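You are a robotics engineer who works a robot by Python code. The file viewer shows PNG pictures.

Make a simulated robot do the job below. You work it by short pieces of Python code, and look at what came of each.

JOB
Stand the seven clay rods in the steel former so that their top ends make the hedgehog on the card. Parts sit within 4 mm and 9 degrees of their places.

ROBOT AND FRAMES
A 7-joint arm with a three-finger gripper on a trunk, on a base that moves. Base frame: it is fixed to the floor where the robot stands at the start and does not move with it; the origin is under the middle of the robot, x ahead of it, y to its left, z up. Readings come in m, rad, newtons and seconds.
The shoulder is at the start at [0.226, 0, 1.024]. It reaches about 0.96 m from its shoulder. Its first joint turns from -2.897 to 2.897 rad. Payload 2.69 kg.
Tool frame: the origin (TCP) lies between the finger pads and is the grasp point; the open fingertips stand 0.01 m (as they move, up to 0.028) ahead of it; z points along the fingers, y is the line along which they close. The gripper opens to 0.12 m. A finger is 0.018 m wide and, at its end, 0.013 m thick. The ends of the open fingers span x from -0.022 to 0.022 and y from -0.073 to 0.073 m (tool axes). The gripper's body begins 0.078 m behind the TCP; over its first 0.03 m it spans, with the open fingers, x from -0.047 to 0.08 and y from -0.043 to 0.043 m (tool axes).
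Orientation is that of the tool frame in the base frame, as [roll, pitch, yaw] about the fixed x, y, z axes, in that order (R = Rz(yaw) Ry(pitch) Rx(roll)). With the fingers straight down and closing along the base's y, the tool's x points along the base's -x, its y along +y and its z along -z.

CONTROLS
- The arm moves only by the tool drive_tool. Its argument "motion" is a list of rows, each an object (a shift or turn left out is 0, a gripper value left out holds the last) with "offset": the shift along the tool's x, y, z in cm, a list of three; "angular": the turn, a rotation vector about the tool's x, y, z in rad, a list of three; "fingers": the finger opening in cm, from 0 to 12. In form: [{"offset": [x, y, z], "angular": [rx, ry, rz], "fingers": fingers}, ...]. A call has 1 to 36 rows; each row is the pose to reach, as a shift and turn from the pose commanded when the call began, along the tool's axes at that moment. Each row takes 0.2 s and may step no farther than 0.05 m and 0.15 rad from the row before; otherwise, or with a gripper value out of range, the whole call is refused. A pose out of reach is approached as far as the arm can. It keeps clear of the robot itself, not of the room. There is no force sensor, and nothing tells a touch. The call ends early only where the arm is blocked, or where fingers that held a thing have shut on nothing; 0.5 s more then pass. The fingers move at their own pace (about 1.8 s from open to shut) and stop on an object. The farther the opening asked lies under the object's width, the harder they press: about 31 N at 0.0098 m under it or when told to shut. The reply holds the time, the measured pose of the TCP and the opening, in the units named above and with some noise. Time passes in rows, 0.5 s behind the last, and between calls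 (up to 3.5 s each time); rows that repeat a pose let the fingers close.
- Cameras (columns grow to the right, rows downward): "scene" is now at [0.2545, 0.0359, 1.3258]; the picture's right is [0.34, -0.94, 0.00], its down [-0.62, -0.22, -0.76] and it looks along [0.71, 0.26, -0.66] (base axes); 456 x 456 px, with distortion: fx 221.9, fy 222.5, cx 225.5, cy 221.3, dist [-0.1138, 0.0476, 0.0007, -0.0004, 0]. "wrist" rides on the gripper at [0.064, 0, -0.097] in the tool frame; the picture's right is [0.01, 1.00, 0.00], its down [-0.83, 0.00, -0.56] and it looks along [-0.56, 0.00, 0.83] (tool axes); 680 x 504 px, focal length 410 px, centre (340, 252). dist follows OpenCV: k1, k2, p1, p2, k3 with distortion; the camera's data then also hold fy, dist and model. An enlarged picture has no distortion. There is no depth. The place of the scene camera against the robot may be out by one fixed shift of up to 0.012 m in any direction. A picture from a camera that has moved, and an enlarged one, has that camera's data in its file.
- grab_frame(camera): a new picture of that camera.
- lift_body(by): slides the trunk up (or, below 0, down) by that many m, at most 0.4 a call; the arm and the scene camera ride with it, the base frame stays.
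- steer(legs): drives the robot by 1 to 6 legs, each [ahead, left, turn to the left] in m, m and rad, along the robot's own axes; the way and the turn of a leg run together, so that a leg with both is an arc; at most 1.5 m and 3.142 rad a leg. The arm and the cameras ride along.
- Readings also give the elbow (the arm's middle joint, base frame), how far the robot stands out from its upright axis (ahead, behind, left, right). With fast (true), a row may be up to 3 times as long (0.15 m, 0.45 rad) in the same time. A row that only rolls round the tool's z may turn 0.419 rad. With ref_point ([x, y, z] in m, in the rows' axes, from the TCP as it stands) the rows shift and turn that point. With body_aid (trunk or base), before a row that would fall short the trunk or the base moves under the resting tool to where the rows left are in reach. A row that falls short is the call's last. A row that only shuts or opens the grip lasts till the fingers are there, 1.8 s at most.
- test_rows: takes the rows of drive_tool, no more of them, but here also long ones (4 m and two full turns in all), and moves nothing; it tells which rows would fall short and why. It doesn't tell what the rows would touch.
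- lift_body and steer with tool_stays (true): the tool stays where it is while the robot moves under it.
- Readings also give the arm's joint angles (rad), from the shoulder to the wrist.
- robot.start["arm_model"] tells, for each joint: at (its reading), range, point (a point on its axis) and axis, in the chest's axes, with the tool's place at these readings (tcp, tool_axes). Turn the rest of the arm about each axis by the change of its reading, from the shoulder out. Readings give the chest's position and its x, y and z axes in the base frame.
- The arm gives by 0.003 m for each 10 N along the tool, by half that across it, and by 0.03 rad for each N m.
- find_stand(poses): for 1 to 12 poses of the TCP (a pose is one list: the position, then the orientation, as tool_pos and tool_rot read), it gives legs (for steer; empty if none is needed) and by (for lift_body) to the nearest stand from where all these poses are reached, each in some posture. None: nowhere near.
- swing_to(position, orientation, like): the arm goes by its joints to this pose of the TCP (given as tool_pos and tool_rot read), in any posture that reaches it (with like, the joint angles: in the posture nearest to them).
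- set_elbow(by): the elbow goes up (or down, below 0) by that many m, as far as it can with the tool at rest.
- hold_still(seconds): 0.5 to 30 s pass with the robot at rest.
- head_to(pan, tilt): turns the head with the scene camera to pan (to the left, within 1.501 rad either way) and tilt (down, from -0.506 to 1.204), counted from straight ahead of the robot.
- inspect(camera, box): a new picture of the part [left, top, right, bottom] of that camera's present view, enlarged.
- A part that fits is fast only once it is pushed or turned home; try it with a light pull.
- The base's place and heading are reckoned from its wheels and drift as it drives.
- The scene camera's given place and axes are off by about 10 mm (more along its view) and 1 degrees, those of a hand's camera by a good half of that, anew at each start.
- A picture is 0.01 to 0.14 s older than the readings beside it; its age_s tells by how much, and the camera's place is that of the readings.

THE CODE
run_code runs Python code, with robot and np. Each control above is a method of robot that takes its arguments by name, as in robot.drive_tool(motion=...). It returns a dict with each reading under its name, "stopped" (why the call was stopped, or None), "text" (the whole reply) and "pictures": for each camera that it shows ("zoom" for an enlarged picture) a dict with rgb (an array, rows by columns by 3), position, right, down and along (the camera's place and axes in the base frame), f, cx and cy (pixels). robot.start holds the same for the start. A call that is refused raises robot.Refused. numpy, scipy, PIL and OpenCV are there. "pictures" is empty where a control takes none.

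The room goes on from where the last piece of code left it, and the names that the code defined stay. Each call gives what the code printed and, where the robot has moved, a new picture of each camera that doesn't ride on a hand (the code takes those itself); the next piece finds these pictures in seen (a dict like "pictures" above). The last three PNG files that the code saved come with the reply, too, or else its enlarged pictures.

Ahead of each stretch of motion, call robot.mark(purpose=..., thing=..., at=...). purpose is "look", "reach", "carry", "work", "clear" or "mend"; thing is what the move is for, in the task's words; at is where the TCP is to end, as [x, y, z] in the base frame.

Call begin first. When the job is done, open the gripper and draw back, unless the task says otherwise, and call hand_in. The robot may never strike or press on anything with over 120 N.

Request:
begin()

```text
The code runs in /workdir/runs/start0.
t: 0.0
tool_pos: [0.4993, -0.1586, 1.0726]
tool_rot: [3.141, 0.001, 3.141]
gripper_width: 0.12
joint angles: [1.611, 1.826, -0.864, 2.082, -0.949, 2.011, -2.435]
elbow: [0.238, -0.3422, 1.1371]
trunk travel left (down, up): [-0.601, 0.013]
robot x, y, heading: [0.0009, 0.0037, -0.003]
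stands out: [0.55, 0.306, 0.306, 0.417]
chest position: [0.1264, 0.0005, 1.0226]
chest axes: [[1.0, 0.0, 0.0], [0.0, 1.0, 0.0], [0.0, 0.0, 1.0]]
head pan, tilt: [0.349, 0.714]
at 0 s; pictures: scene
```

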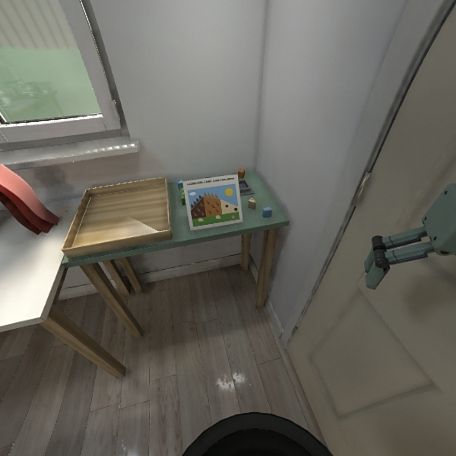

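```python
import pprint
s=robot.start
for k,v in s.items():
    if k not in('pictures',): print(k, v)
print({k:v for k,v in s['pictures']['scene'].items() if k!='rgb'})
r=robot.inspect(camera='scene',box=[170,160,260,250])
print(r['text']); print({k:v for k,v in r['pictures']['zoom'].items() if k!='rgb'}, r['pictures']['zoom']['rgb'].shape)
r=robot.inspect(camera='scene',box=[40,130,300,300])
```

```text
stopped None
text t: 0.0
tool_pos: [0.4993, -0.1586, 1.0726]
tool_rot: [3.141, 0.001, 3.141]
gripper_width: 0.12
joint angles: [1.611, 1.826, -0.864, 2.082, -0.949, 2.011, -2.435]
elbow: [0.238, -0.3422, 1.1371]
trunk travel left (down, up): [-0.601, 0.013]
robot x, y, heading: [0.0009, 0.0037, -0.003]
stands out: [0.55, 0.306, 0.306, 0.417]
chest position: [0.1264, 0.0005, 1.0226]
chest axes: [[1.0, 0.0, 0.0], [0.0, 1.0, 0.0], [0.0, 0.0, 1.0]]
head pan, tilt: [0.349, 0.714]
t 0.0
tool_pos [0.4993, -0.1586, 1.0726]
tool_rot [3.141, 0.001, 3.141]
gripper_width 0.12
joint angles [1.611, 1.826, -0.864, 2.082, -0.949, 2.011, -2.435]
elbow [0.238, -0.3422, 1.1371]
trunk travel left (down, up) [-0.601, 0.013]
robot x, y, heading [0.0009, 0.0037, -0.003]
stands out [0.55, 0.306, 0.306, 0.417]
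chest position [0.1264, 0.0005, 1.0226]
chest axes [[1.0, 0.0, 0.0], [0.0, 1.0, 0.0], [0.0, 0.0, 1.0]]
head pan, tilt [0.349, 0.714]
arm_model {'at': [1.61111, 1.82544, -0.86359, 2.082, -0.94928, 2.00992, -2.43404], 'range': [[-2.86234, 2.86234], [-1.15192, 2.16421], [-2.56563, 2.56563], [0.03491, 2.56563], [-2.86234, 2.86234], [-2.00713, 2.00713], [-3.00197, 3.00197]], 'point': [[0.1, 0.0, 0.1], [0.1, 0.0, 0.0], [0.0958, -0.1044, 0.0272], [0.113, -0.3434, 0.1128], [0.2042, -0.303, 0.1804], [0.3725, -0.1589, 0.2845], [0.3725, -0.1589, 0.2145]], 'axis': [[0.0, 0.0, -1.0], [-0.9992, 0.0403, 0.0], [-0.039, -0.967, 0.2518], [-0.6414, 0.2175, 0.7357], [0.6873, 0.5889, 0.4251], [-0.6506, 0.7595, -0.0003], [0.0001, -0.0002, -1.0]], 'slides': [False, False, False, False, False, False, False], 'tcp': [0.3725, -0.1589, 0.0491], 'tool_axes': [[-1.0, -0.0008, -0.0001], [-0.0008, 1.0, -0.0002], [0.0001, -0.0002, -1.0]]}
{'position': array([0.2545, 0.0359, 1.3258]), 'right': array([ 0.3421, -0.9397,  0.    ]), 'down': array([-0.6155, -0.224 , -0.7557]), 'along': array([ 0.7101,  0.2585, -0.655 ]), 'f': 221.9, 'cx': 225.5, 'cy': 221.3, 'fy': 222.5, 'dist': array([-0.1138,  0.0476,  0.0007, -0.0004,  0.    ]), 'model': 'radial', 'age_s': 0.032}
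5.00 times; it has an f, cx and cy of its own
{'position': array([0.2545, 0.0359, 1.3258]), 'right': array([ 0.3421, -0.9397,  0.    ]), 'down': array([-0.6155, -0.224 , -0.7557]), 'along': array([ 0.7101,  0.2585, -0.655 ]), 'f': 1109.0, 'cx': 281.4, 'cy': 310.9, 'age_s': 0.032} (456, 456, 3)
at 0 s; pictures: 002_zoom.png, 003_zoom.png
```

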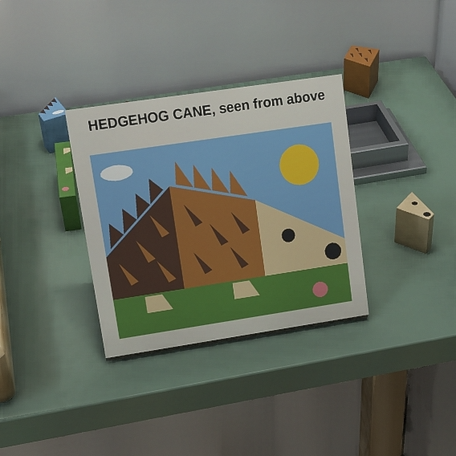

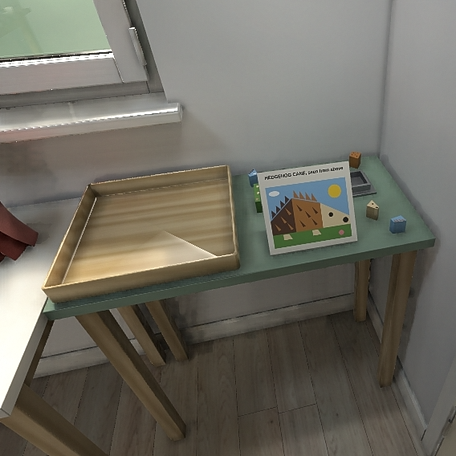

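```python
from PIL import Image
import cv2
Z={}
def zoom(cam,box,name=None,scale=2):
    r=robot.inspect(camera=cam,box=box); p=r['pictures']['zoom']
    if name:
        Z[name]=p
        im=Image.fromarray(p['rgb']); im=im.resize((im.width*scale,im.height*scale),Image.BICUBIC); im.save(name+'.png')
    return p
zoom('scene',[176,166,252,242],'card0')
zoom('scene',[222,160,298,236],'right0')
zoom('scene',[150,140,330,320],'all0')
```

```text
at 0 s; pictures: card0.png, right0.png, all0.png
```

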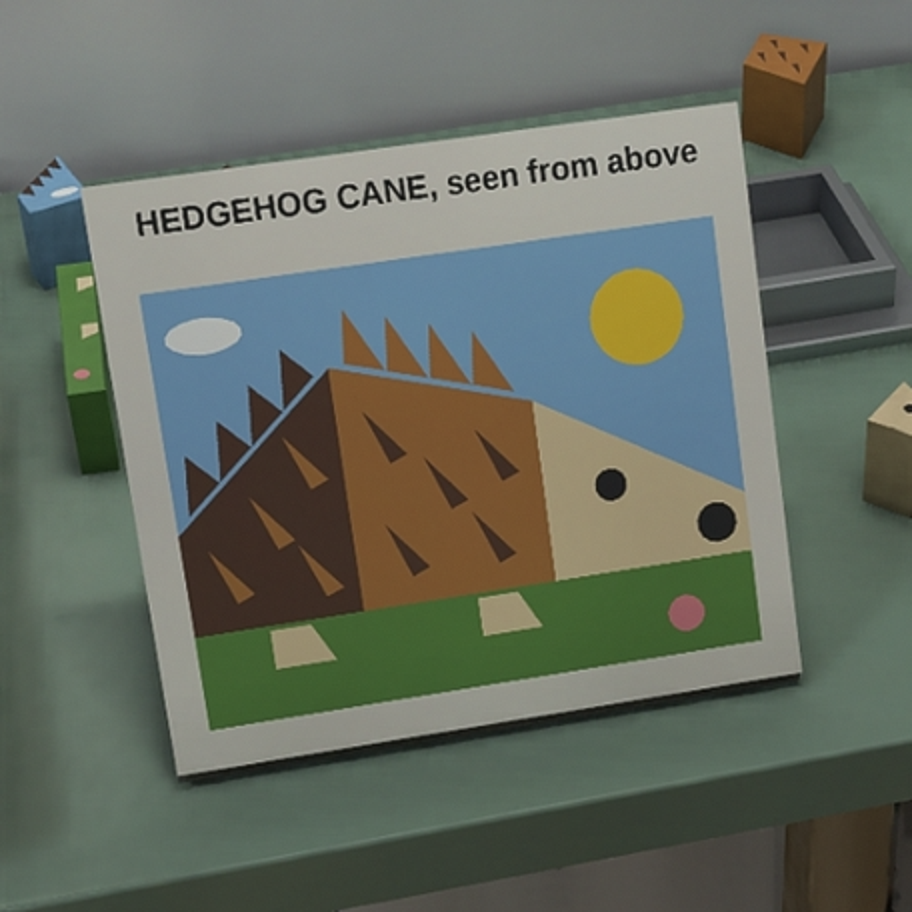

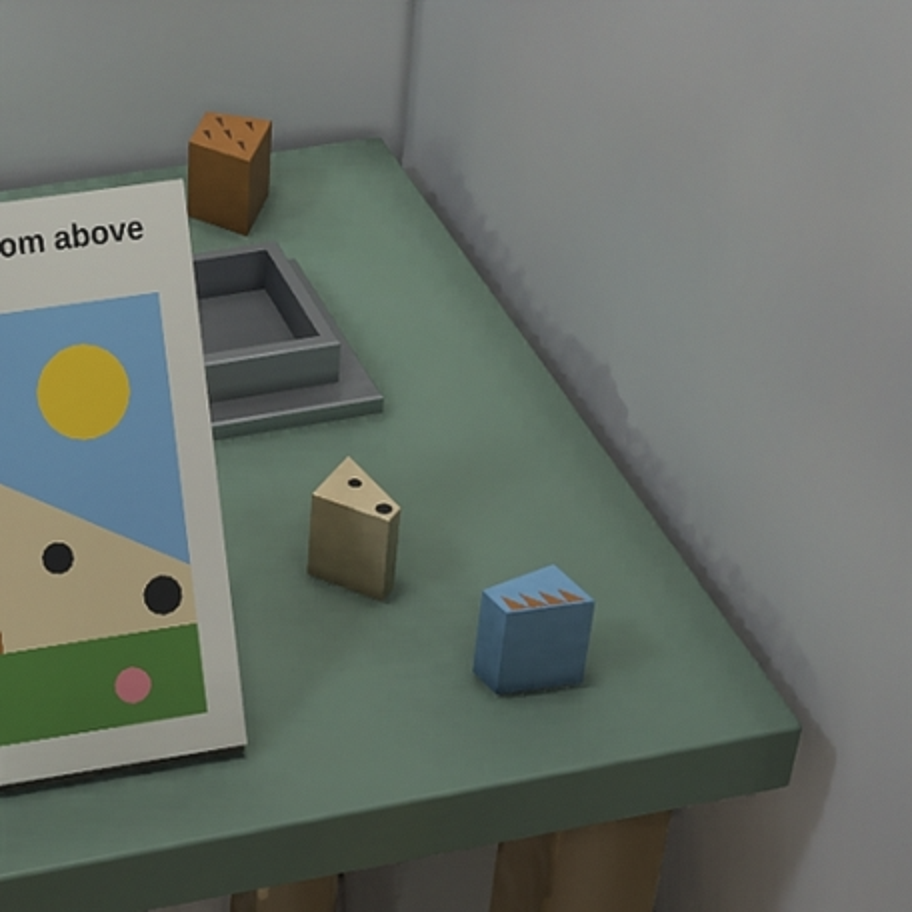

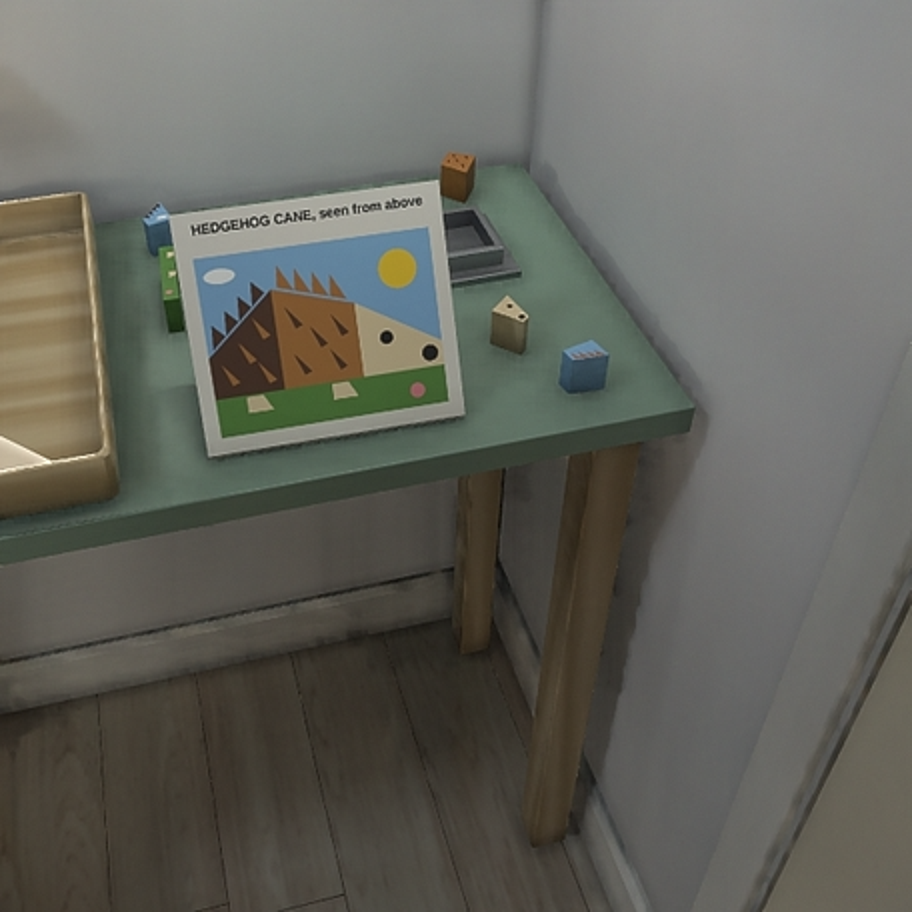

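```python
np.set_printoptions(precision=4,suppress=True,linewidth=160)
def ray(p,u,v):
    if 'dist' in p and p.get('dist') is not None:
        K=np.array([[p['f'],0,p['cx']],[0,p.get('fy',p['f']),p['cy']],[0,0,1]])
        x,y=cv2.undistortPointsIter(np.array([[[u,v]]],float),K,np.array(p['dist']),None,None,(3,100,1e-9))[0,0]
    else:
        x=(u-p['cx'])/p['f']; y=(v-p['cy'])/p['f']
    d=x*np.array(p['right'])+y*np.array(p['down'])+np.array(p['along'])
    return np.array(p['position']),d/np.linalg.norm(d)
def onz(p,u,v,z):
    o,d=ray(p,u,v); return o+d*(z-o[2])/d[2]
def h2(u,s=2): return (u+0.5)/s-0.5
p=Z['all0']
foot=onz(p,h2(531),h2(847),0); print('leg foot front left',foot)
foot2=onz(p,h2(565),h2(841),0); print('leg foot front right',foot2)
print('back leg',onz(p,h2(461),h2(655),0),onz(p,h2(489),h2(651),0))
for z in (0.55,0.6,0.65,0.7,0.75):
    print(z,'legtop',onz(p,h2(594),h2(452),z),onz(p,h2(642),h2(444),z),'corner',onz(p,h2(695),h2(406),z),onz(p,h2(525),h2(167),z))
S=robot.start['pictures']['scene']
for uv in [(283,348),(300,385),(268,305),(250,266),(145,287),(60,303)]:
    print(uv,onz(S,*uv,0))
r=robot.grab_frame(camera='wrist'); W=r['pictures']['wrist']; print({k:v for k,v in W.items() if k!='rgb'})
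Image.fromarray(W['rgb']).save('w0.png')
Image.fromarray(S['rgb']).resize((1368,1368),Image.BICUBIC).save('s0.png')
zoom('scene',[228,228,456,456],'floorR')
```

```text
leg foot front left [0.9596 0.0875 0.    ]
leg foot front right [0.9824 0.0485 0.    ]
back leg [1.2141 0.2574 0.    ] [1.2354 0.2203 0.    ]
0.55 legtop [1.1114 0.109  0.55  ] [1.141  0.0638 0.55  ] corner [1.2228 0.0195 0.55  ] [1.6882 0.3295 0.55  ]
0.6 legtop [1.0561 0.1043 0.6   ] [1.0839 0.062  0.6   ] corner [1.1604 0.0205 0.6   ] [1.5958 0.3106 0.6   ]
0.65 legtop [1.0009 0.0996 0.65  ] [1.0267 0.0602 0.65  ] corner [1.098  0.0216 0.65  ] [1.5034 0.2917 0.65  ]
0.7 legtop [0.9457 0.0949 0.7   ] [0.9696 0.0584 0.7   ] corner [1.0356 0.0226 0.7   ] [1.411  0.2728 0.7   ]
0.75 legtop [0.8905 0.0902 0.75  ] [0.9125 0.0566 0.75  ] corner [0.9732 0.0237 0.75  ] [1.3186 0.2538 0.75  ]
(283, 348) [ 0.781  -0.1177  0.    ]
(300, 385) [ 0.6297 -0.2316  0.    ]
(268, 305) [1.0137 0.0206 0.    ]
(250, 266) [1.2784 0.2146 0.    ]
(145, 287) [0.8508 0.8459 0.    ]
(60, 303) [0.5331 1.3144 0.    ]
{'position': array([ 0.4347, -0.1595,  1.169 ]), 'right': array([-0.0057,  1.    ,  0.0015]), 'down': array([0.8308, 0.0039, 0.5564]), 'along': array([ 0.5564,  0.0044, -0.8309]), 'f': 410.0, 'cx': 340.0, 'cy': 252.0, 'age_s': 0.046}
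at 0 s; pictures: w0.png, s0.png, floorR.png
```

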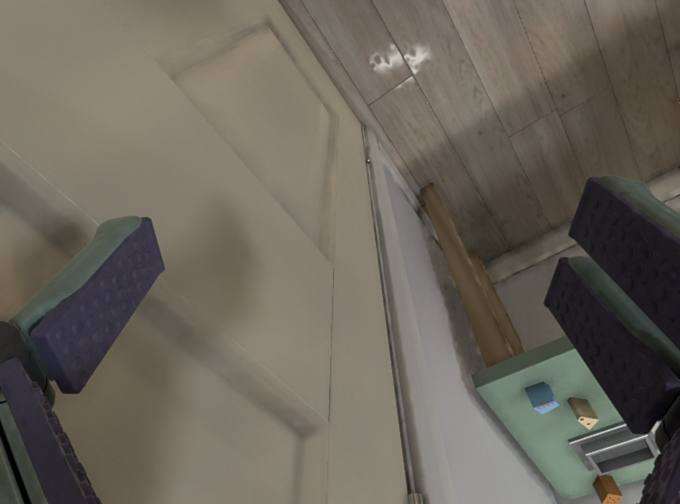

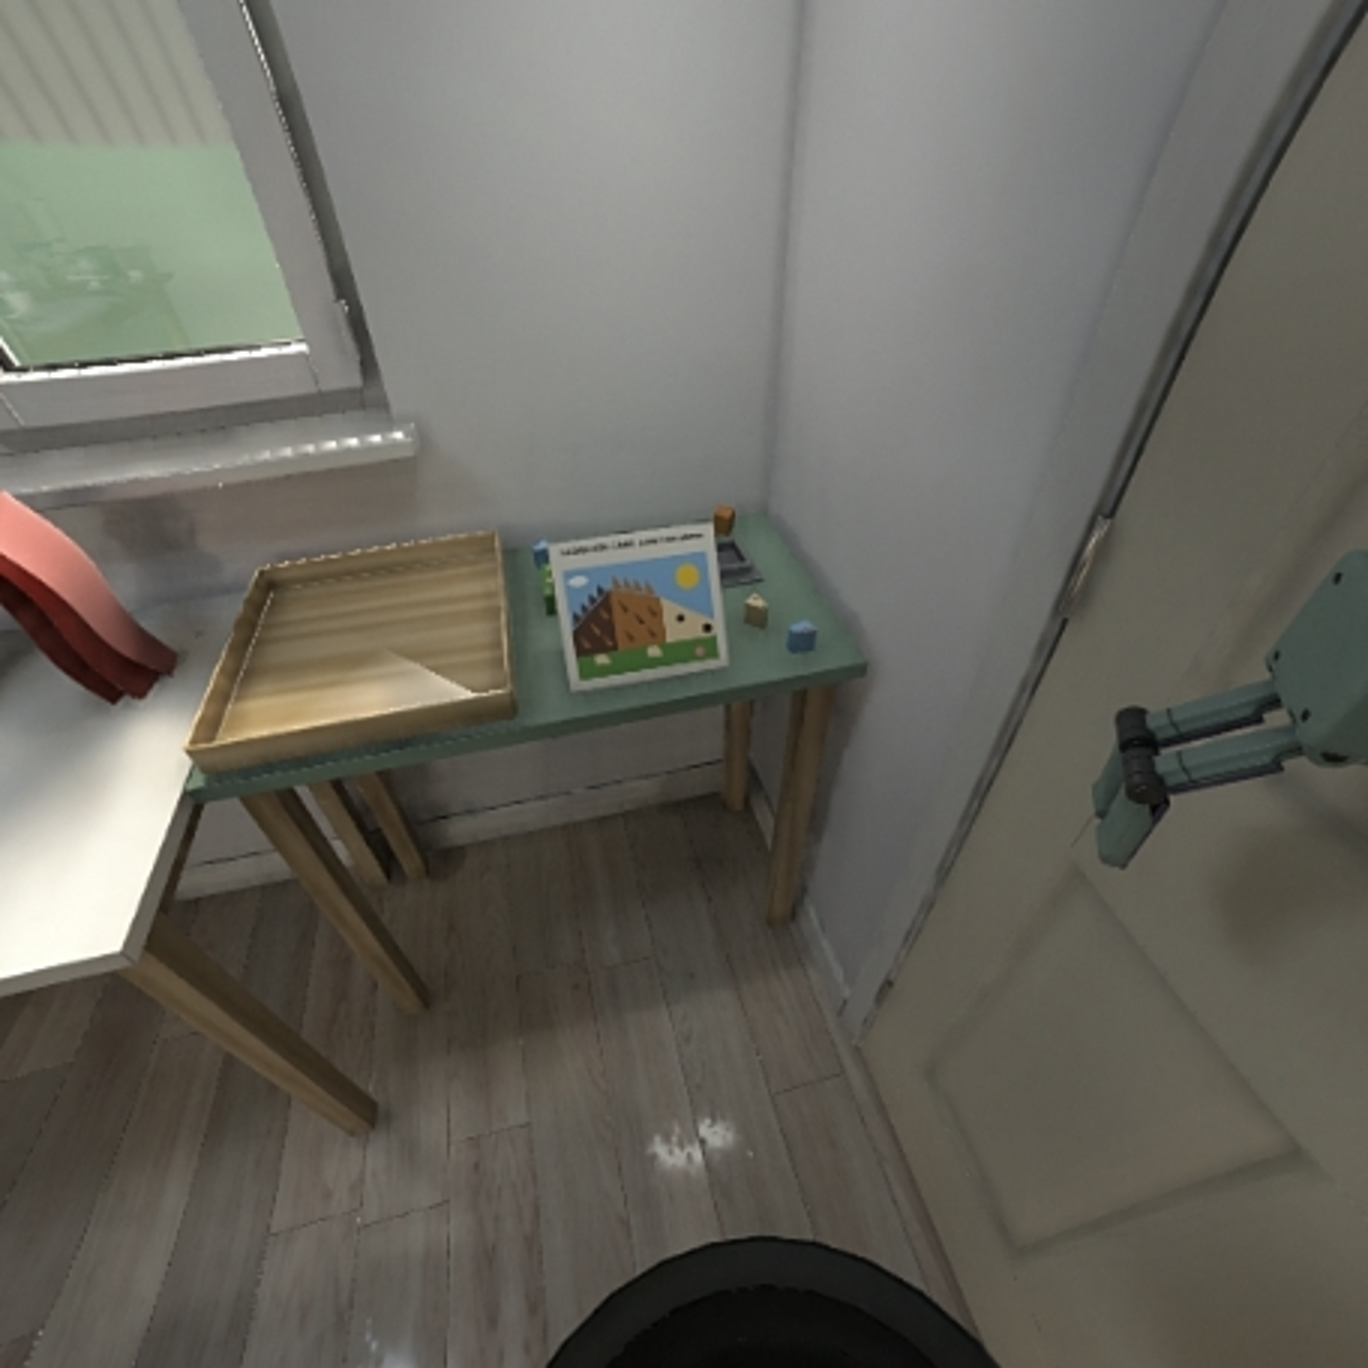

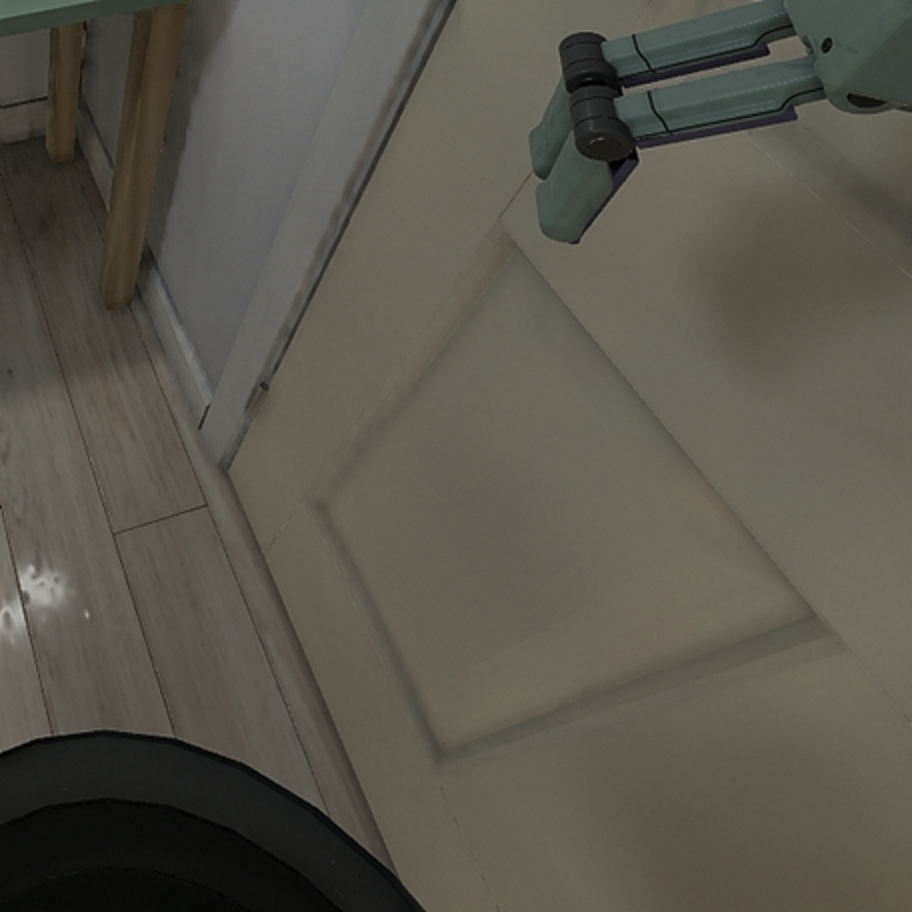

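```python
zoom('wrist',[460,340,680,504],'wz0')
zoom('scene',[20,230,180,390],'legsL')
```

```text
at 0 s; pictures: wz0.png, legsL.png
```

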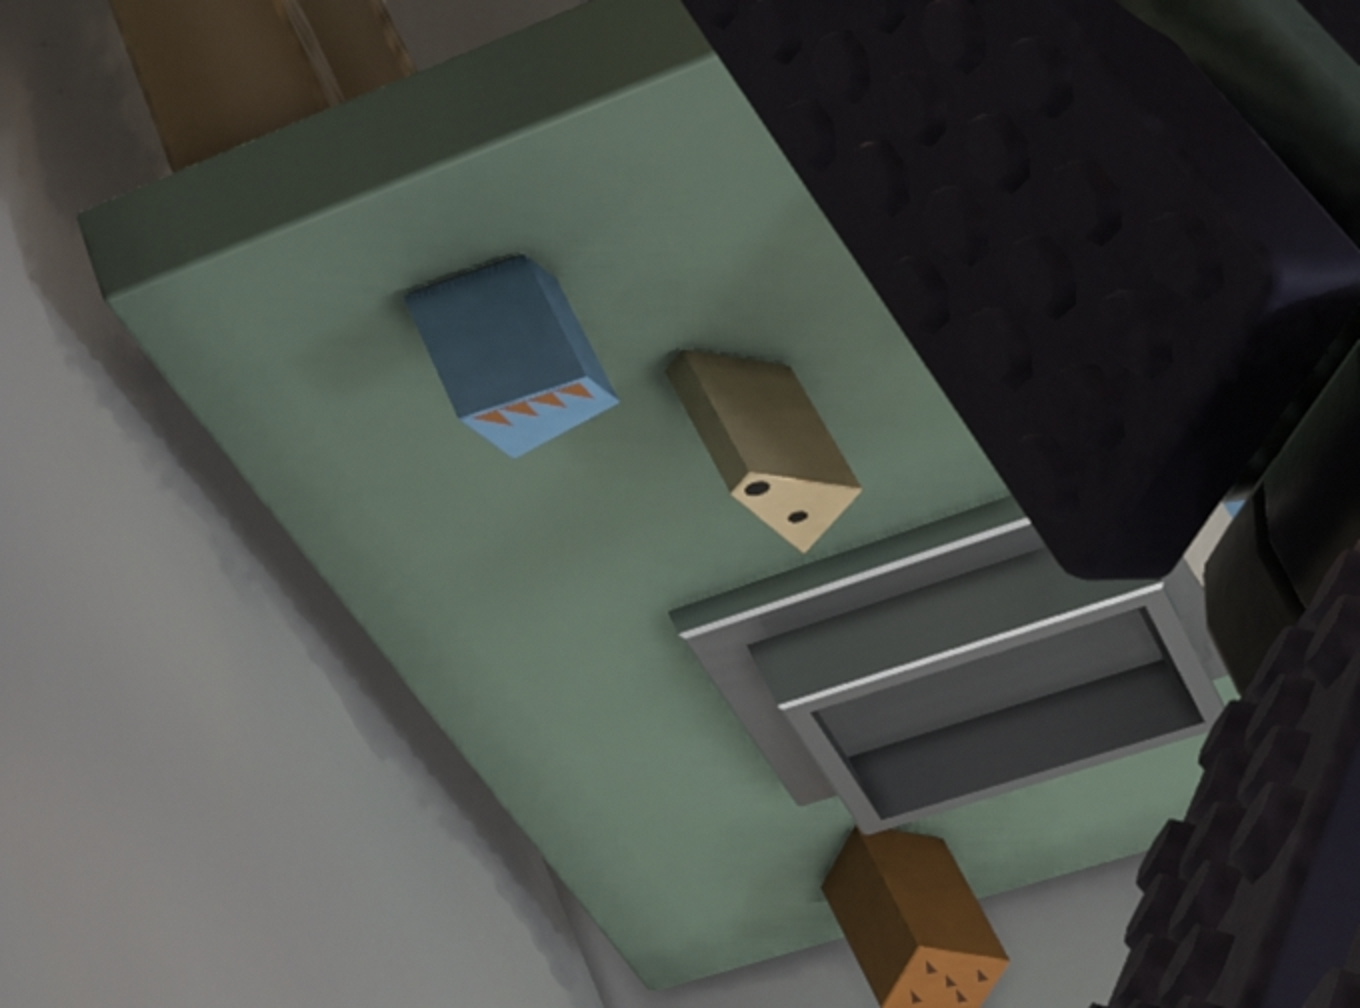

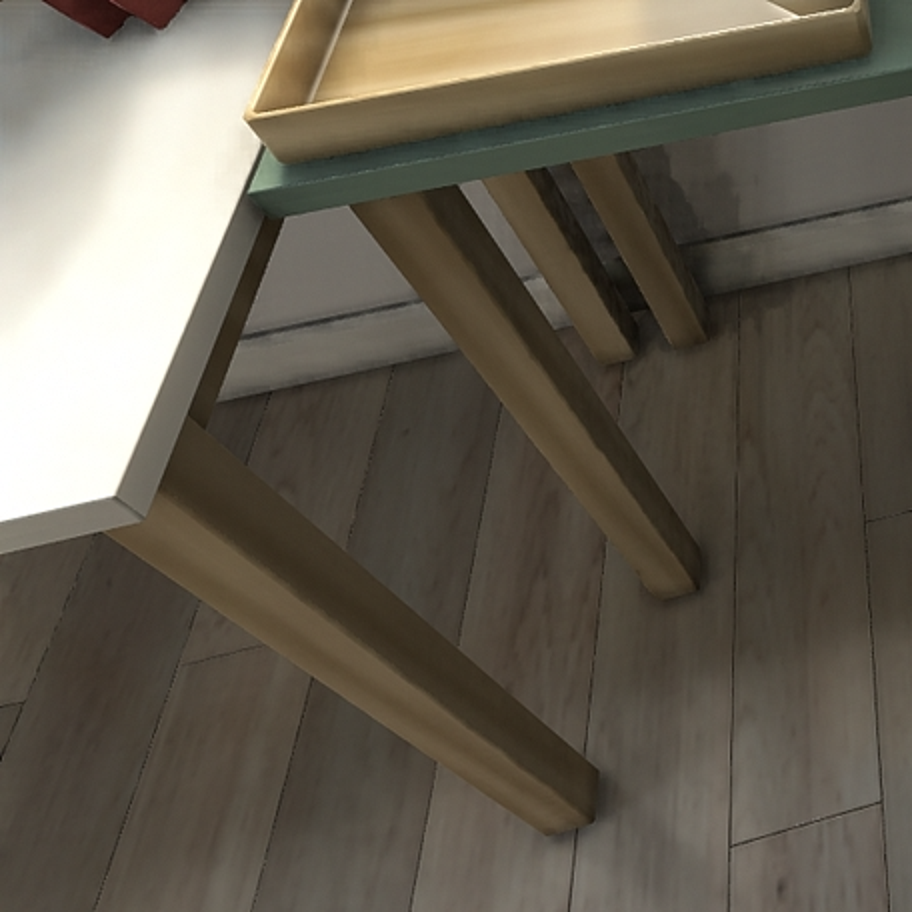

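```python
def tri(obs):
    A=np.zeros((3,3));b=np.zeros(3);L=[]
    for p,u,v in obs:
        o,d=ray(p,u,v);M=np.eye(3)-np.outer(d,d);A+=M;b+=M@o;L.append((M,o))
    x=np.linalg.solve(A,b)
    return x,[round(float(np.linalg.norm(M@(x-o))),4) for M,o in L]
pairs={'tabcorner':((801,727),(108,301)),'tabback':((380,139),(652,989)),'nose':((384,509),(757,488)),'eye':((355,483),(798,517)),
'plate top corner':((383,399),(680,636)),'plate bot':((383,411),(669,612)),'wall top corner':((340,343),(780,708)),'wall bot':((338,381),(748,646)),
'in FR':((320,337),(813,712)),'in BR':((266,250),(883,819)),'blue top':((594,601),(461,418)),'blue bot':((583,684),(406,297)),'head bot':((386,601),(682,351)),'head top':((390,521),(751,472))}
for k,(a,b) in pairs.items():
    print(k,*tri([(Z['right0'],h2(a[0]),h2(a[1])),(Z['wz0'],h2(b[0]),h2(b[1]))]))
p=Z['legsL']
for uv in [(550,835),(593,822),(660,600),(698,590),(705,340)]: print(uv,onz(p,h2(uv[0]),h2(uv[1]),0))
for z in (0.72,0.74,0.76):print(z,onz(p,h2(250),h2(192),z),onz(p,h2(116),h2(497),z))
```

```text
tabcorner [0.8878 0.0247 0.8174] [0.0004, 0.0004]
tabback [1.1818 0.2313 0.8239] [0.0026, 0.0026]
nose [0.9172 0.1627 0.8429] [0.0, 0.0]
eye [0.9271 0.1748 0.8433] [0.0001, 0.0001]
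plate top corner [1.0076 0.1845 0.8223] [0.0005, 0.0005]
plate bot [1.0069 0.1841 0.8172] [0.001, 0.001]
wall top corner [1.0121 0.2025 0.838 ] [0.0008, 0.0008]
wall bot [1.0111 0.2018 0.8232] [0.0009, 0.0009]
in FR [1.0117 0.2096 0.8392] [0.0008, 0.0008]
in BR [1.0593 0.2431 0.8399] [0.0014, 0.0014]
blue top [0.8912 0.0915 0.8444] [0.0, 0.0]
blue bot [0.8883 0.0901 0.8154] [0.0006, 0.0006]
head bot [0.9088 0.1573 0.8142] [0.0003, 0.0003]
head top [0.9112 0.1593 0.8432] [0.0001, 0.0001]
(550, 835) [0.331 0.662 0.   ]
(593, 822) [0.3529 0.6311 0.    ]
(660, 600) [0.5366 0.6973 0.    ]
(698, 590) [0.5589 0.6654 0.    ]
(705, 340) [0.8121 0.8419 0.    ]
0.72 [0.4979 0.7473 0.72  ] [0.3281 0.6364 0.72  ]
0.74 [0.4899 0.7238 0.74  ] [0.3257 0.6166 0.74  ]
0.76 [0.4818 0.7003 0.76  ] [0.3233 0.5968 0.76  ]
at 0 s; pictures: none, as the robot has not moved
```

```python
from scipy.spatial.transform import Rotation as Rot
zt=0.75
c1=onz(Z['right0'],h2(801),h2(727),zt); c2=onz(Z['right0'],h2(380),h2(139),zt); c3=onz(Z['legsL'],h2(250),h2(192),zt)
print(c1,c2,c3,np.degrees(np.arctan2(*(c2-c1)[[1,0]])),np.degrees(np.arctan2(*(c3-c1)[[1,0]]))-90)
TH=np.radians(35)
def ab(p): return np.array([p[0]*np.cos(TH)+p[1]*np.sin(TH),-p[0]*np.sin(TH)+p[1]*np.cos(TH),*p[2:]])
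def xy(p): return np.array([p[0]*np.cos(TH)-p[1]*np.sin(TH),p[0]*np.sin(TH)+p[1]*np.cos(TH),*p[2:]])
print(ab(c1),ab(c2),ab(c3))
for n,im,uv,z in [('midsky','right0',(540,590),0.034),('head','right0',(355,490),.034),('body','right0',(230,135),.034),('inFR','right0',(320,337),.026),('inBR','right0',(266,250),.026),('cloud','card0',(50,190),.034),('grassF','card0',(85,390),.034),('grassB','card0',(75,265),.034),('cardBL','card0',(178,776),0.003),('cardBR','card0',(801,674),0.003)]:
    print(n,ab(onz(Z[im],h2(uv[0]),h2(uv[1]),zt+z)))
for z in (0.08,0.1,0.12,0.14,0.16): print(z,ab(onz(Z['card0'],h2(82),h2(186),zt+z)),ab(onz(Z['card0'],h2(737),h2(101),zt+z)))
for uv in [(225,470),(390,870),(200,430),(140,295)]: print('wallfoot',ab(onz(Z['floorR'],h2(uv[0]),h2(uv[1]),0)))
AM=robot.start['arm_model']; q0=np.array(AM['at']); PT=np.array(AM['point']); AX=np.array(AM['axis']); AX/=np.linalg.norm(AX,axis=1)[:,None]; RG=np.array(AM['range'])
def fk(q):
    R=np.eye(3);t=np.zeros(3);pts=[];axs=[]
    for i in range(7):
        pts.append(R@PT[i]+t);axs.append(R@AX[i])
        Ri=Rot.from_rotvec(AX[i]*(q[i]-q0[i])).as_matrix()
        t=t+R@(PT[i]-Ri@PT[i]);R=R@Ri
    return R@np.array(AM['tcp'])+t,R@np.array(AM['tool_axes']).T,np.array(pts),np.array(axs)
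print(fk(np.zeros(7)))
```

```text
[0.9711 0.0232 0.75  ] [1.3245 0.2605 0.75  ] [0.4859 0.7121 0.75  ] 33.8763103100378 35.16048246901241
[ 0.8088 -0.538   0.75  ] [ 1.2344 -0.5463  0.75  ] [0.8064 0.3046 0.75  ]
midsky [ 0.8623 -0.4611  0.784 ]
head [ 0.9333 -0.4206  0.784 ]
body [ 1.1952 -0.4595  0.784 ]
inFR [ 1.0439 -0.4474  0.776 ]
inBR [ 1.1122 -0.4483  0.776 ]
cloud [ 1.1663 -0.1439  0.784 ]
grassF [ 1.0245 -0.1412  0.784 ]
grassB [ 1.1084 -0.1472  0.784 ]
cardBL [ 0.8495 -0.1461  0.753 ]
cardBR [ 0.8451 -0.3522  0.753 ]
0.08 [ 1.0865 -0.1532  0.83  ] [ 1.0848 -0.402   0.83  ]
0.1 [ 1.0519 -0.1517  0.85  ] [ 1.0502 -0.3904  0.85  ]
0.12 [ 1.0173 -0.1502  0.87  ] [ 1.0157 -0.3789  0.87  ]
0.14 [ 0.9828 -0.1487  0.89  ] [ 0.9812 -0.3674  0.89  ]
0.16 [ 0.9482 -0.1473  0.91  ] [ 0.9467 -0.3559  0.91  ]
wallfoot [ 0.5642 -0.5585  0.    ]
wallfoot [ 0.1579 -0.5485  0.    ]
wallfoot [ 0.6234 -0.5476  0.    ]
wallfoot [ 0.8466 -0.5443  0.    ]
(array([ 0.0999,  0.0001, -0.9554]), array([[-1.    , -0.0001, -0.    ],
       [-0.0001,  1.    , -0.0002],
       [ 0.    , -0.0002, -1.    ]]), array([[ 0.1   ,  0.    ,  0.1   ],
       [ 0.1   ,  0.    ,  0.    ],
       [ 0.1   ,  0.    , -0.108 ],
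       [ 0.1352,  0.    , -0.36  ],
       [ 0.0999,  0.    , -0.4752],
       [ 0.0999,  0.0001, -0.72  ],
       [ 0.0999,  0.    , -0.79  ]]), array([[ 0.    ,  0.    , -1.    ],
       [ 0.    , -1.    ,  0.    ],
       [-0.0001,  0.    , -1.    ],
       [ 0.0001, -1.    ,  0.0001],
       [-0.0001, -0.0001, -1.    ],
       [ 0.0001, -1.    ,  0.0001],
       [-0.    , -0.0002, -1.    ]]))
at 0 s; pictures: none, as the robot has not moved
```

```python
robot.mark(purpose='reach',thing='the clay rods on the table',at=[round(float(v),3) for v in xy([0.944,-0.229,1.073])])
r=robot.steer(legs=[[0.22,0.03,0.611]])
print(r['text']); print(ab(r['robot x, y, heading'][:2]))
```

```text
t: 2.2
tool_pos: [0.6927, 0.2338, 1.0735]
tool_rot: [-3.14, 0.0, -2.549]
gripper_width: 0.12
joint angles: [1.611, 1.826, -0.864, 2.082, -0.949, 2.011, -2.435]
elbow: [0.5782, -0.0634, 1.1363]
trunk travel left (down, up): [-0.601, 0.013]
robot x, y, heading: [0.1887, 0.0868, 0.595]
stands out: [0.55, 0.306, 0.306, 0.417]
chest position: [0.2944, 0.158, 1.0234]
chest axes: [[0.8297, 0.5582, 0.0004], [-0.5582, 0.8297, 0.0], [-0.0003, -0.0002, 1.0]]
head pan, tilt: [0.349, 0.714]
[ 0.2044 -0.0371]
at 2 s; pictures: scene
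```

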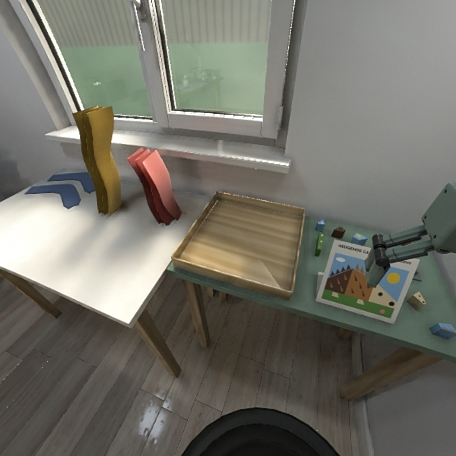

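```python
LOG=[]
last=r
def pose(r): return np.array(r['tool_pos']),Rot.from_euler('xyz',r['tool_rot']).as_matrix()
zoom('scene',[306,205,456,355],'s1')
g=robot.grab_frame(camera='wrist'); print(g['text']); W1=g['pictures']['wrist']; Z['w1']=W1
Image.fromarray(W1['rgb']).resize((1360,1008),Image.BICUBIC).save('w1.png')
print(g.keys())
```

```text
taken
dict_keys(['stopped', 'text', 'taken', 'pictures'])
at 2 s; pictures: s1.png, w1.png
```

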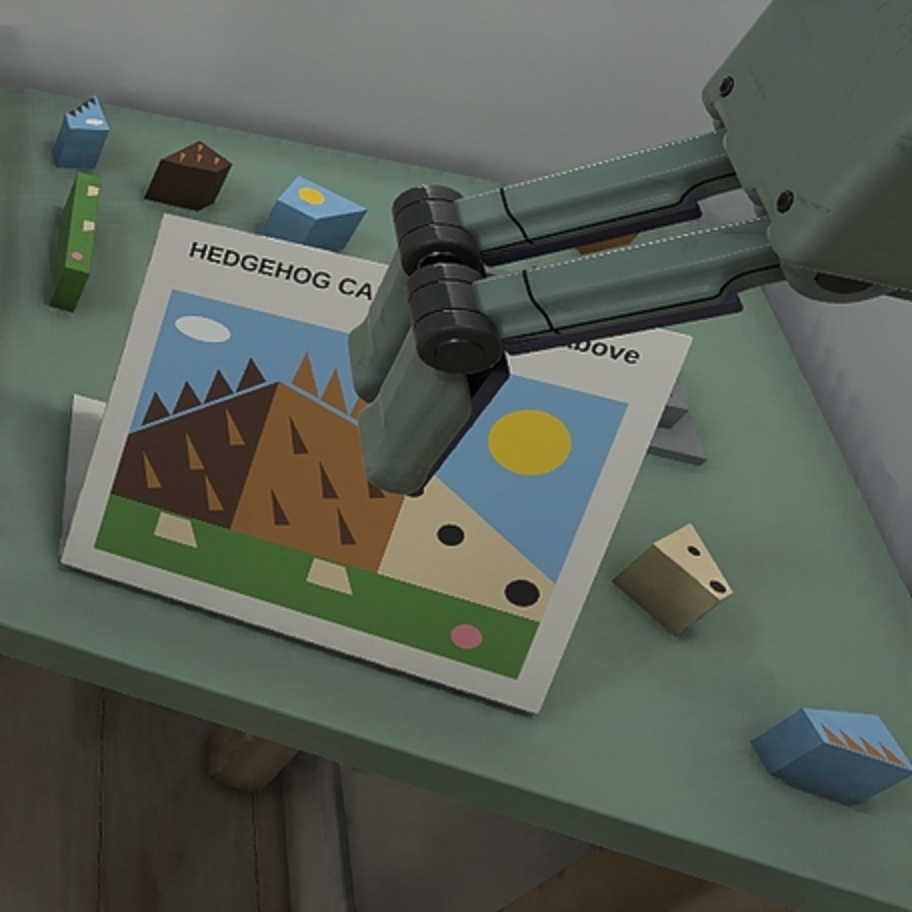

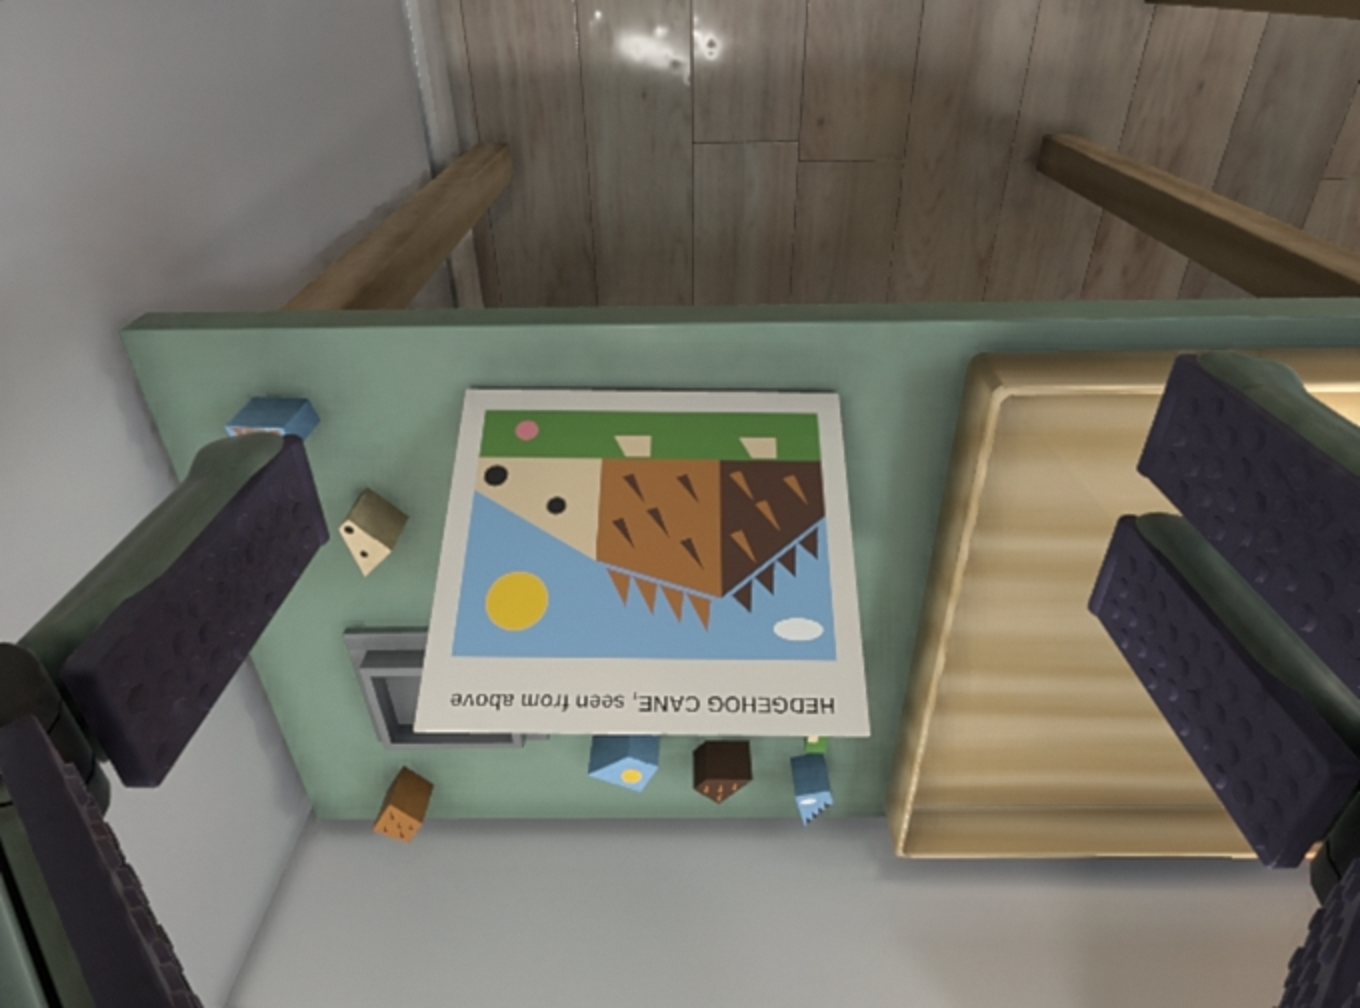

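```python
def T(*obs):
    x,e=tri([(Z[n],h2(u),h2(v)) for n,u,v in obs]); return ab(x),e
print('nose w',T(('wz0',757,488),('w1',348,530)))
print('nose s',T(('right0',384,509),('s1',717,587)))
print('corner w',T(('wz0',108,301),('w1',122,331)))
print('plate w',T(('wz0',680,636),('w1',343,634)))
print('card BL s',T(('card0',178,776),('s1',61,563)))
print('card BR s',T(('card0',801,674),('s1',539,712)))
print('card TL s',T(('card0',82,186),('s1',164,214)))
print('card TR s',T(('card0',737,101),('s1',693,337)))
print('card TR sw',T(('w1',414,731),('s1',693,337)))
for n,uv in dict(cloud=(812,803),dark=(720,790),sun=(628,774),body=(400,826),head=(360,545)).items(): print(n,ab(onz(W1,h2(uv[0]),h2(uv[1]),0.785)))
print('back edge',ab(onz(W1,h2(600),h2(819),0.75)),ab(onz(W1,h2(317),h2(819),0.75)))
print('front edge',ab(onz(W1,h2(122),h2(331),0.75)),ab(onz(W1,h2(1200),h2(319),0.75)))
```

```text
nose w (array([ 0.8932, -0.3912,  0.8127]), [0.0036, 0.0036])
nose s (array([ 0.8918, -0.4137,  0.8055]), [0.0005, 0.0005])
corner w (array([ 0.7949, -0.4982,  0.7742]), [0.005, 0.005])
plate w (array([ 0.9937, -0.4281,  0.7858]), [0.0042, 0.0042])
card BL s (array([ 0.8353, -0.1446,  0.7653]), [0.0011, 0.0011])
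card BR s (array([ 0.8252, -0.3444,  0.7714]), [0.0002, 0.0002])
card TL s (array([ 0.9268, -0.1461,  0.922 ]), [0.0004, 0.0004])
card TR s (array([ 0.9112, -0.3442,  0.9308]), [0.0003, 0.0003])
card TR sw (array([ 0.8467, -0.2957,  0.988 ]), [0.0003, 0.0003])
cloud [ 1.1644 -0.115   0.785 ]
dark [ 1.1483 -0.1838  0.785 ]
sun [ 1.1293 -0.2507  0.785 ]
body [ 1.1886 -0.4285  0.785 ]
head [ 0.921  -0.3971  0.785 ]
back edge [ 1.2313 -0.2809  0.75  ] [ 1.2284 -0.5157  0.75  ]
front edge [ 0.8016 -0.5099  0.75  ] [0.8026 0.0697 0.75  ]
at 2 s; pictures: none, as the robot has not moved
```

```python
robot.mark(purpose='reach',thing='the clay rods on the table',at=[round(float(v),3) for v in xy([0.941,-0.22,1.073])])
r=robot.steer(legs=[[0.24,-0.01,0.0]])
r=robot.head_to(pan=-0.58,tilt=0.92)
last=r
print(r['text']); print(ab(r['robot x, y, heading'][:2]),ab(r['tool_pos']),ab(r['elbow']))
g=robot.grab_frame(camera='wrist'); W2=g['pictures']['wrist']; Z['w2']=W2
Image.fromarray(W2['rgb']).resize((1360,1008),Image.BICUBIC).save('w2.png')
zoom('scene',[128,128,328,328],'s2')
```

```text
t: 5.8
tool_pos: [0.8908, 0.3562, 1.0721]
tool_rot: [3.141, -0.001, -2.547]
gripper_width: 0.12
joint angles: [1.611, 1.826, -0.864, 2.082, -0.949, 2.011, -2.435]
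elbow: [0.7792, 0.0593, 1.1394]
trunk travel left (down, up): [-0.601, 0.013]
robot x, y, heading: [0.3888, 0.2092, 0.595]
stands out: [0.55, 0.306, 0.306, 0.417]
chest position: [0.4934, 0.2785, 1.0236]
chest axes: [[0.8276, 0.5614, 0.0], [-0.5614, 0.8276, 0.0], [0.0, 0.0, 1.0]]
head pan, tilt: [-0.578, 0.92]
[ 0.4385 -0.0516] [ 0.934  -0.2192  1.0721] [ 0.6723 -0.3984  1.1394]
at 6 s; pictures: scene, w2.png, s2.png
```

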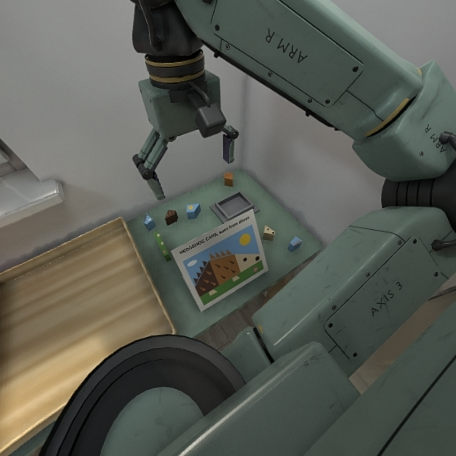

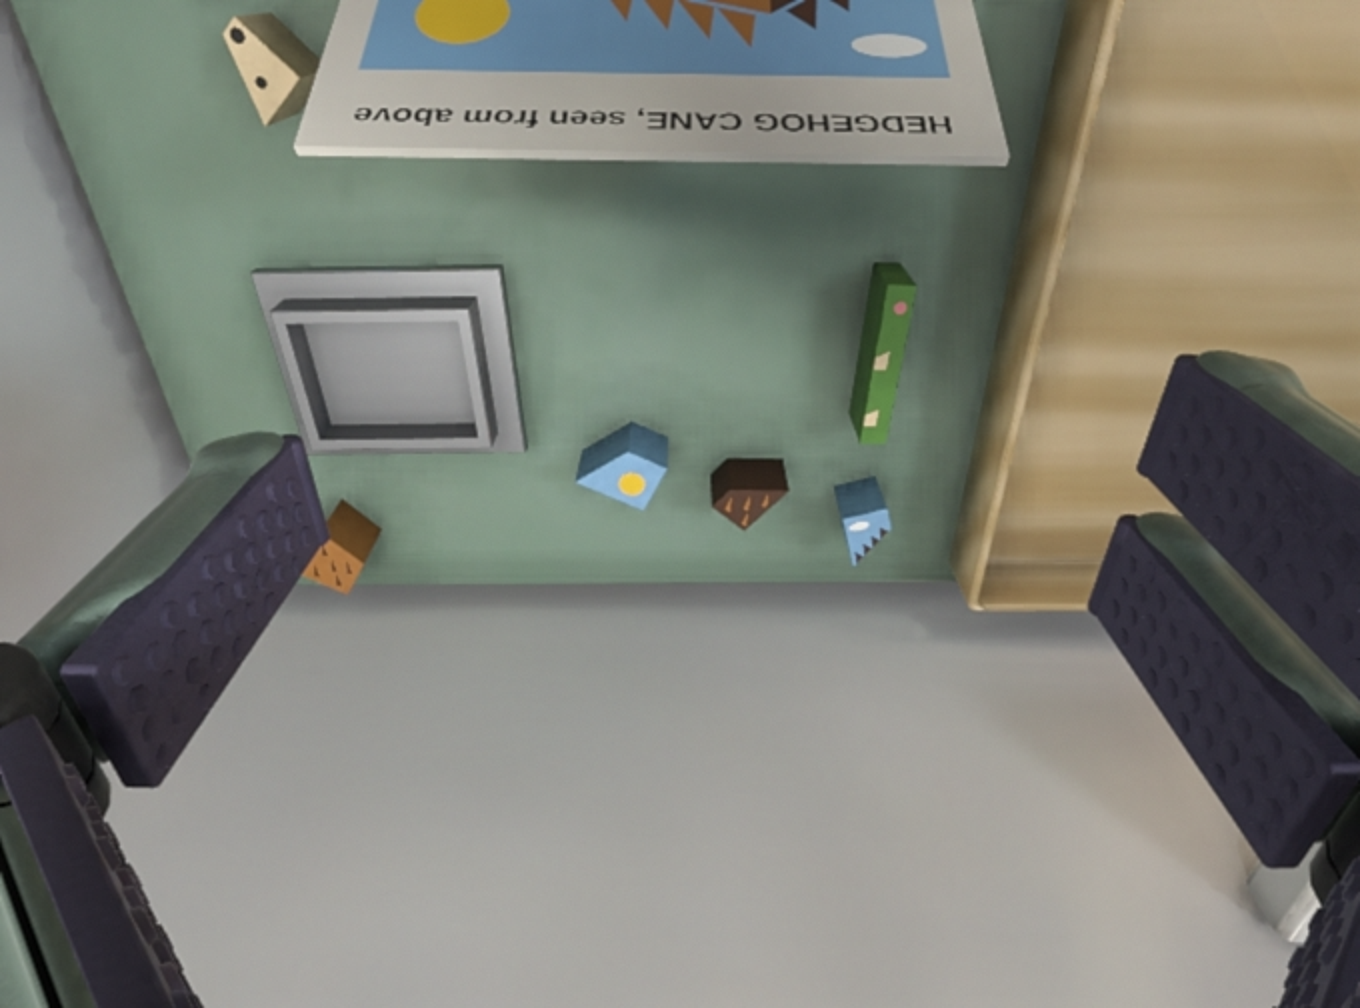

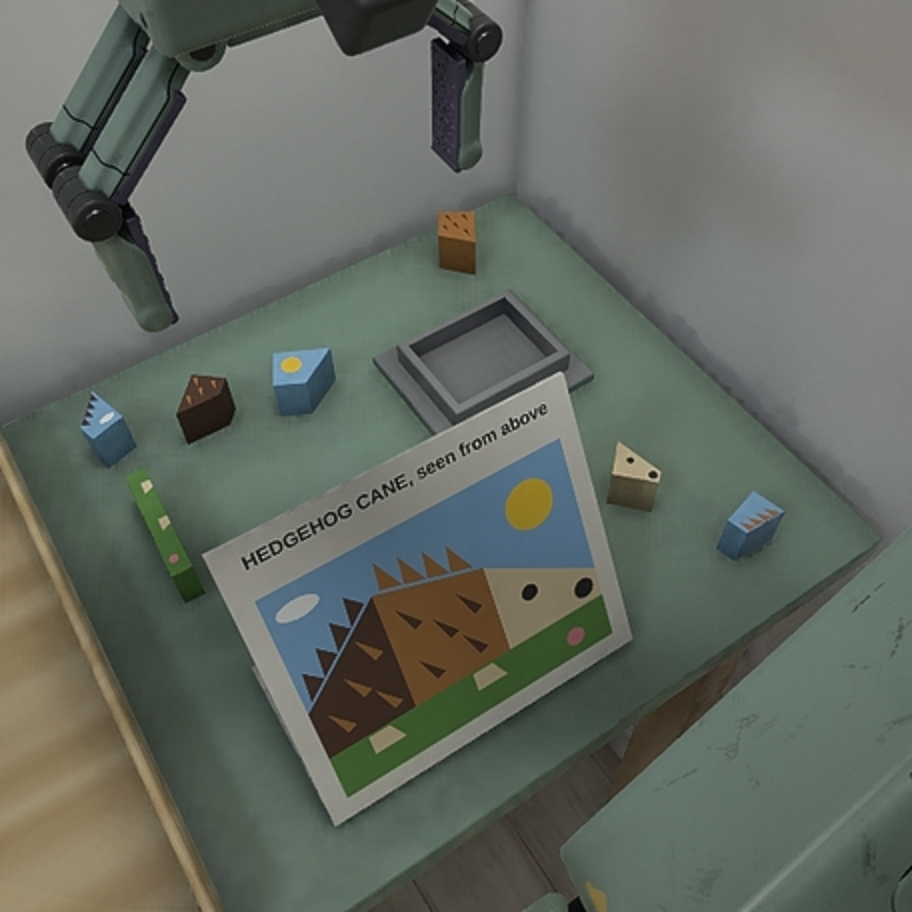

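```python
def zoomc(cam,c,k,name,save=True,scale=2):
    W,H=(680,504) if cam=='wrist' else (456,456)
    w,h=W/k,H/k
    l=min(max(c[0]-w/2,0),W-w); t=min(max(c[1]-h/2,0),H-h)
    r=robot.inspect(camera=cam,box=[int(round(l)),int(round(t)),int(round(l+w)),int(round(t+h))]); p=r['pictures']['zoom']; Z[name]=p
    if save:
        im=Image.fromarray(p['rgb']); im.resize((im.width*scale,im.height*scale),Image.BICUBIC).save(name+'.png')
    return p
for n,c,k in [('w2_former',(195,180),4),('w2_three',(367,245),4),('w2_grass',(440,177),4.5)]:
    p=zoomc('wrist',c,k,n); print({k:v for k,v in p.items() if k!='rgb'})
```

```text
{'position': array([0.8387, 0.3194, 1.169 ]), 'right': array([-0.5654,  0.8248, -0.0007]), 'down': array([0.6855, 0.4705, 0.5556]), 'along': array([ 0.4586,  0.3136, -0.8314]), 'f': 1640.0, 'cx': 920.0, 'cy': 540.0, 'age_s': 0.043}
{'position': array([0.8387, 0.3194, 1.169 ]), 'right': array([-0.5654,  0.8248, -0.0007]), 'down': array([0.6855, 0.4705, 0.5556]), 'along': array([ 0.4586,  0.3136, -0.8314]), 'f': 1640.0, 'cx': 232.0, 'cy': 280.0, 'age_s': 0.043}
{'position': array([0.8387, 0.3194, 1.169 ]), 'right': array([-0.5654,  0.8248, -0.0007]), 'down': array([0.6855, 0.4705, 0.5556]), 'along': array([ 0.4586,  0.3136, -0.8314]), 'f': 1834.2, 'cx': -107.4, 'cy': 587.5, 'age_s': 0.043}
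at 6 s; pictures: w2_former.png, w2_three.png, w2_grass.png
```

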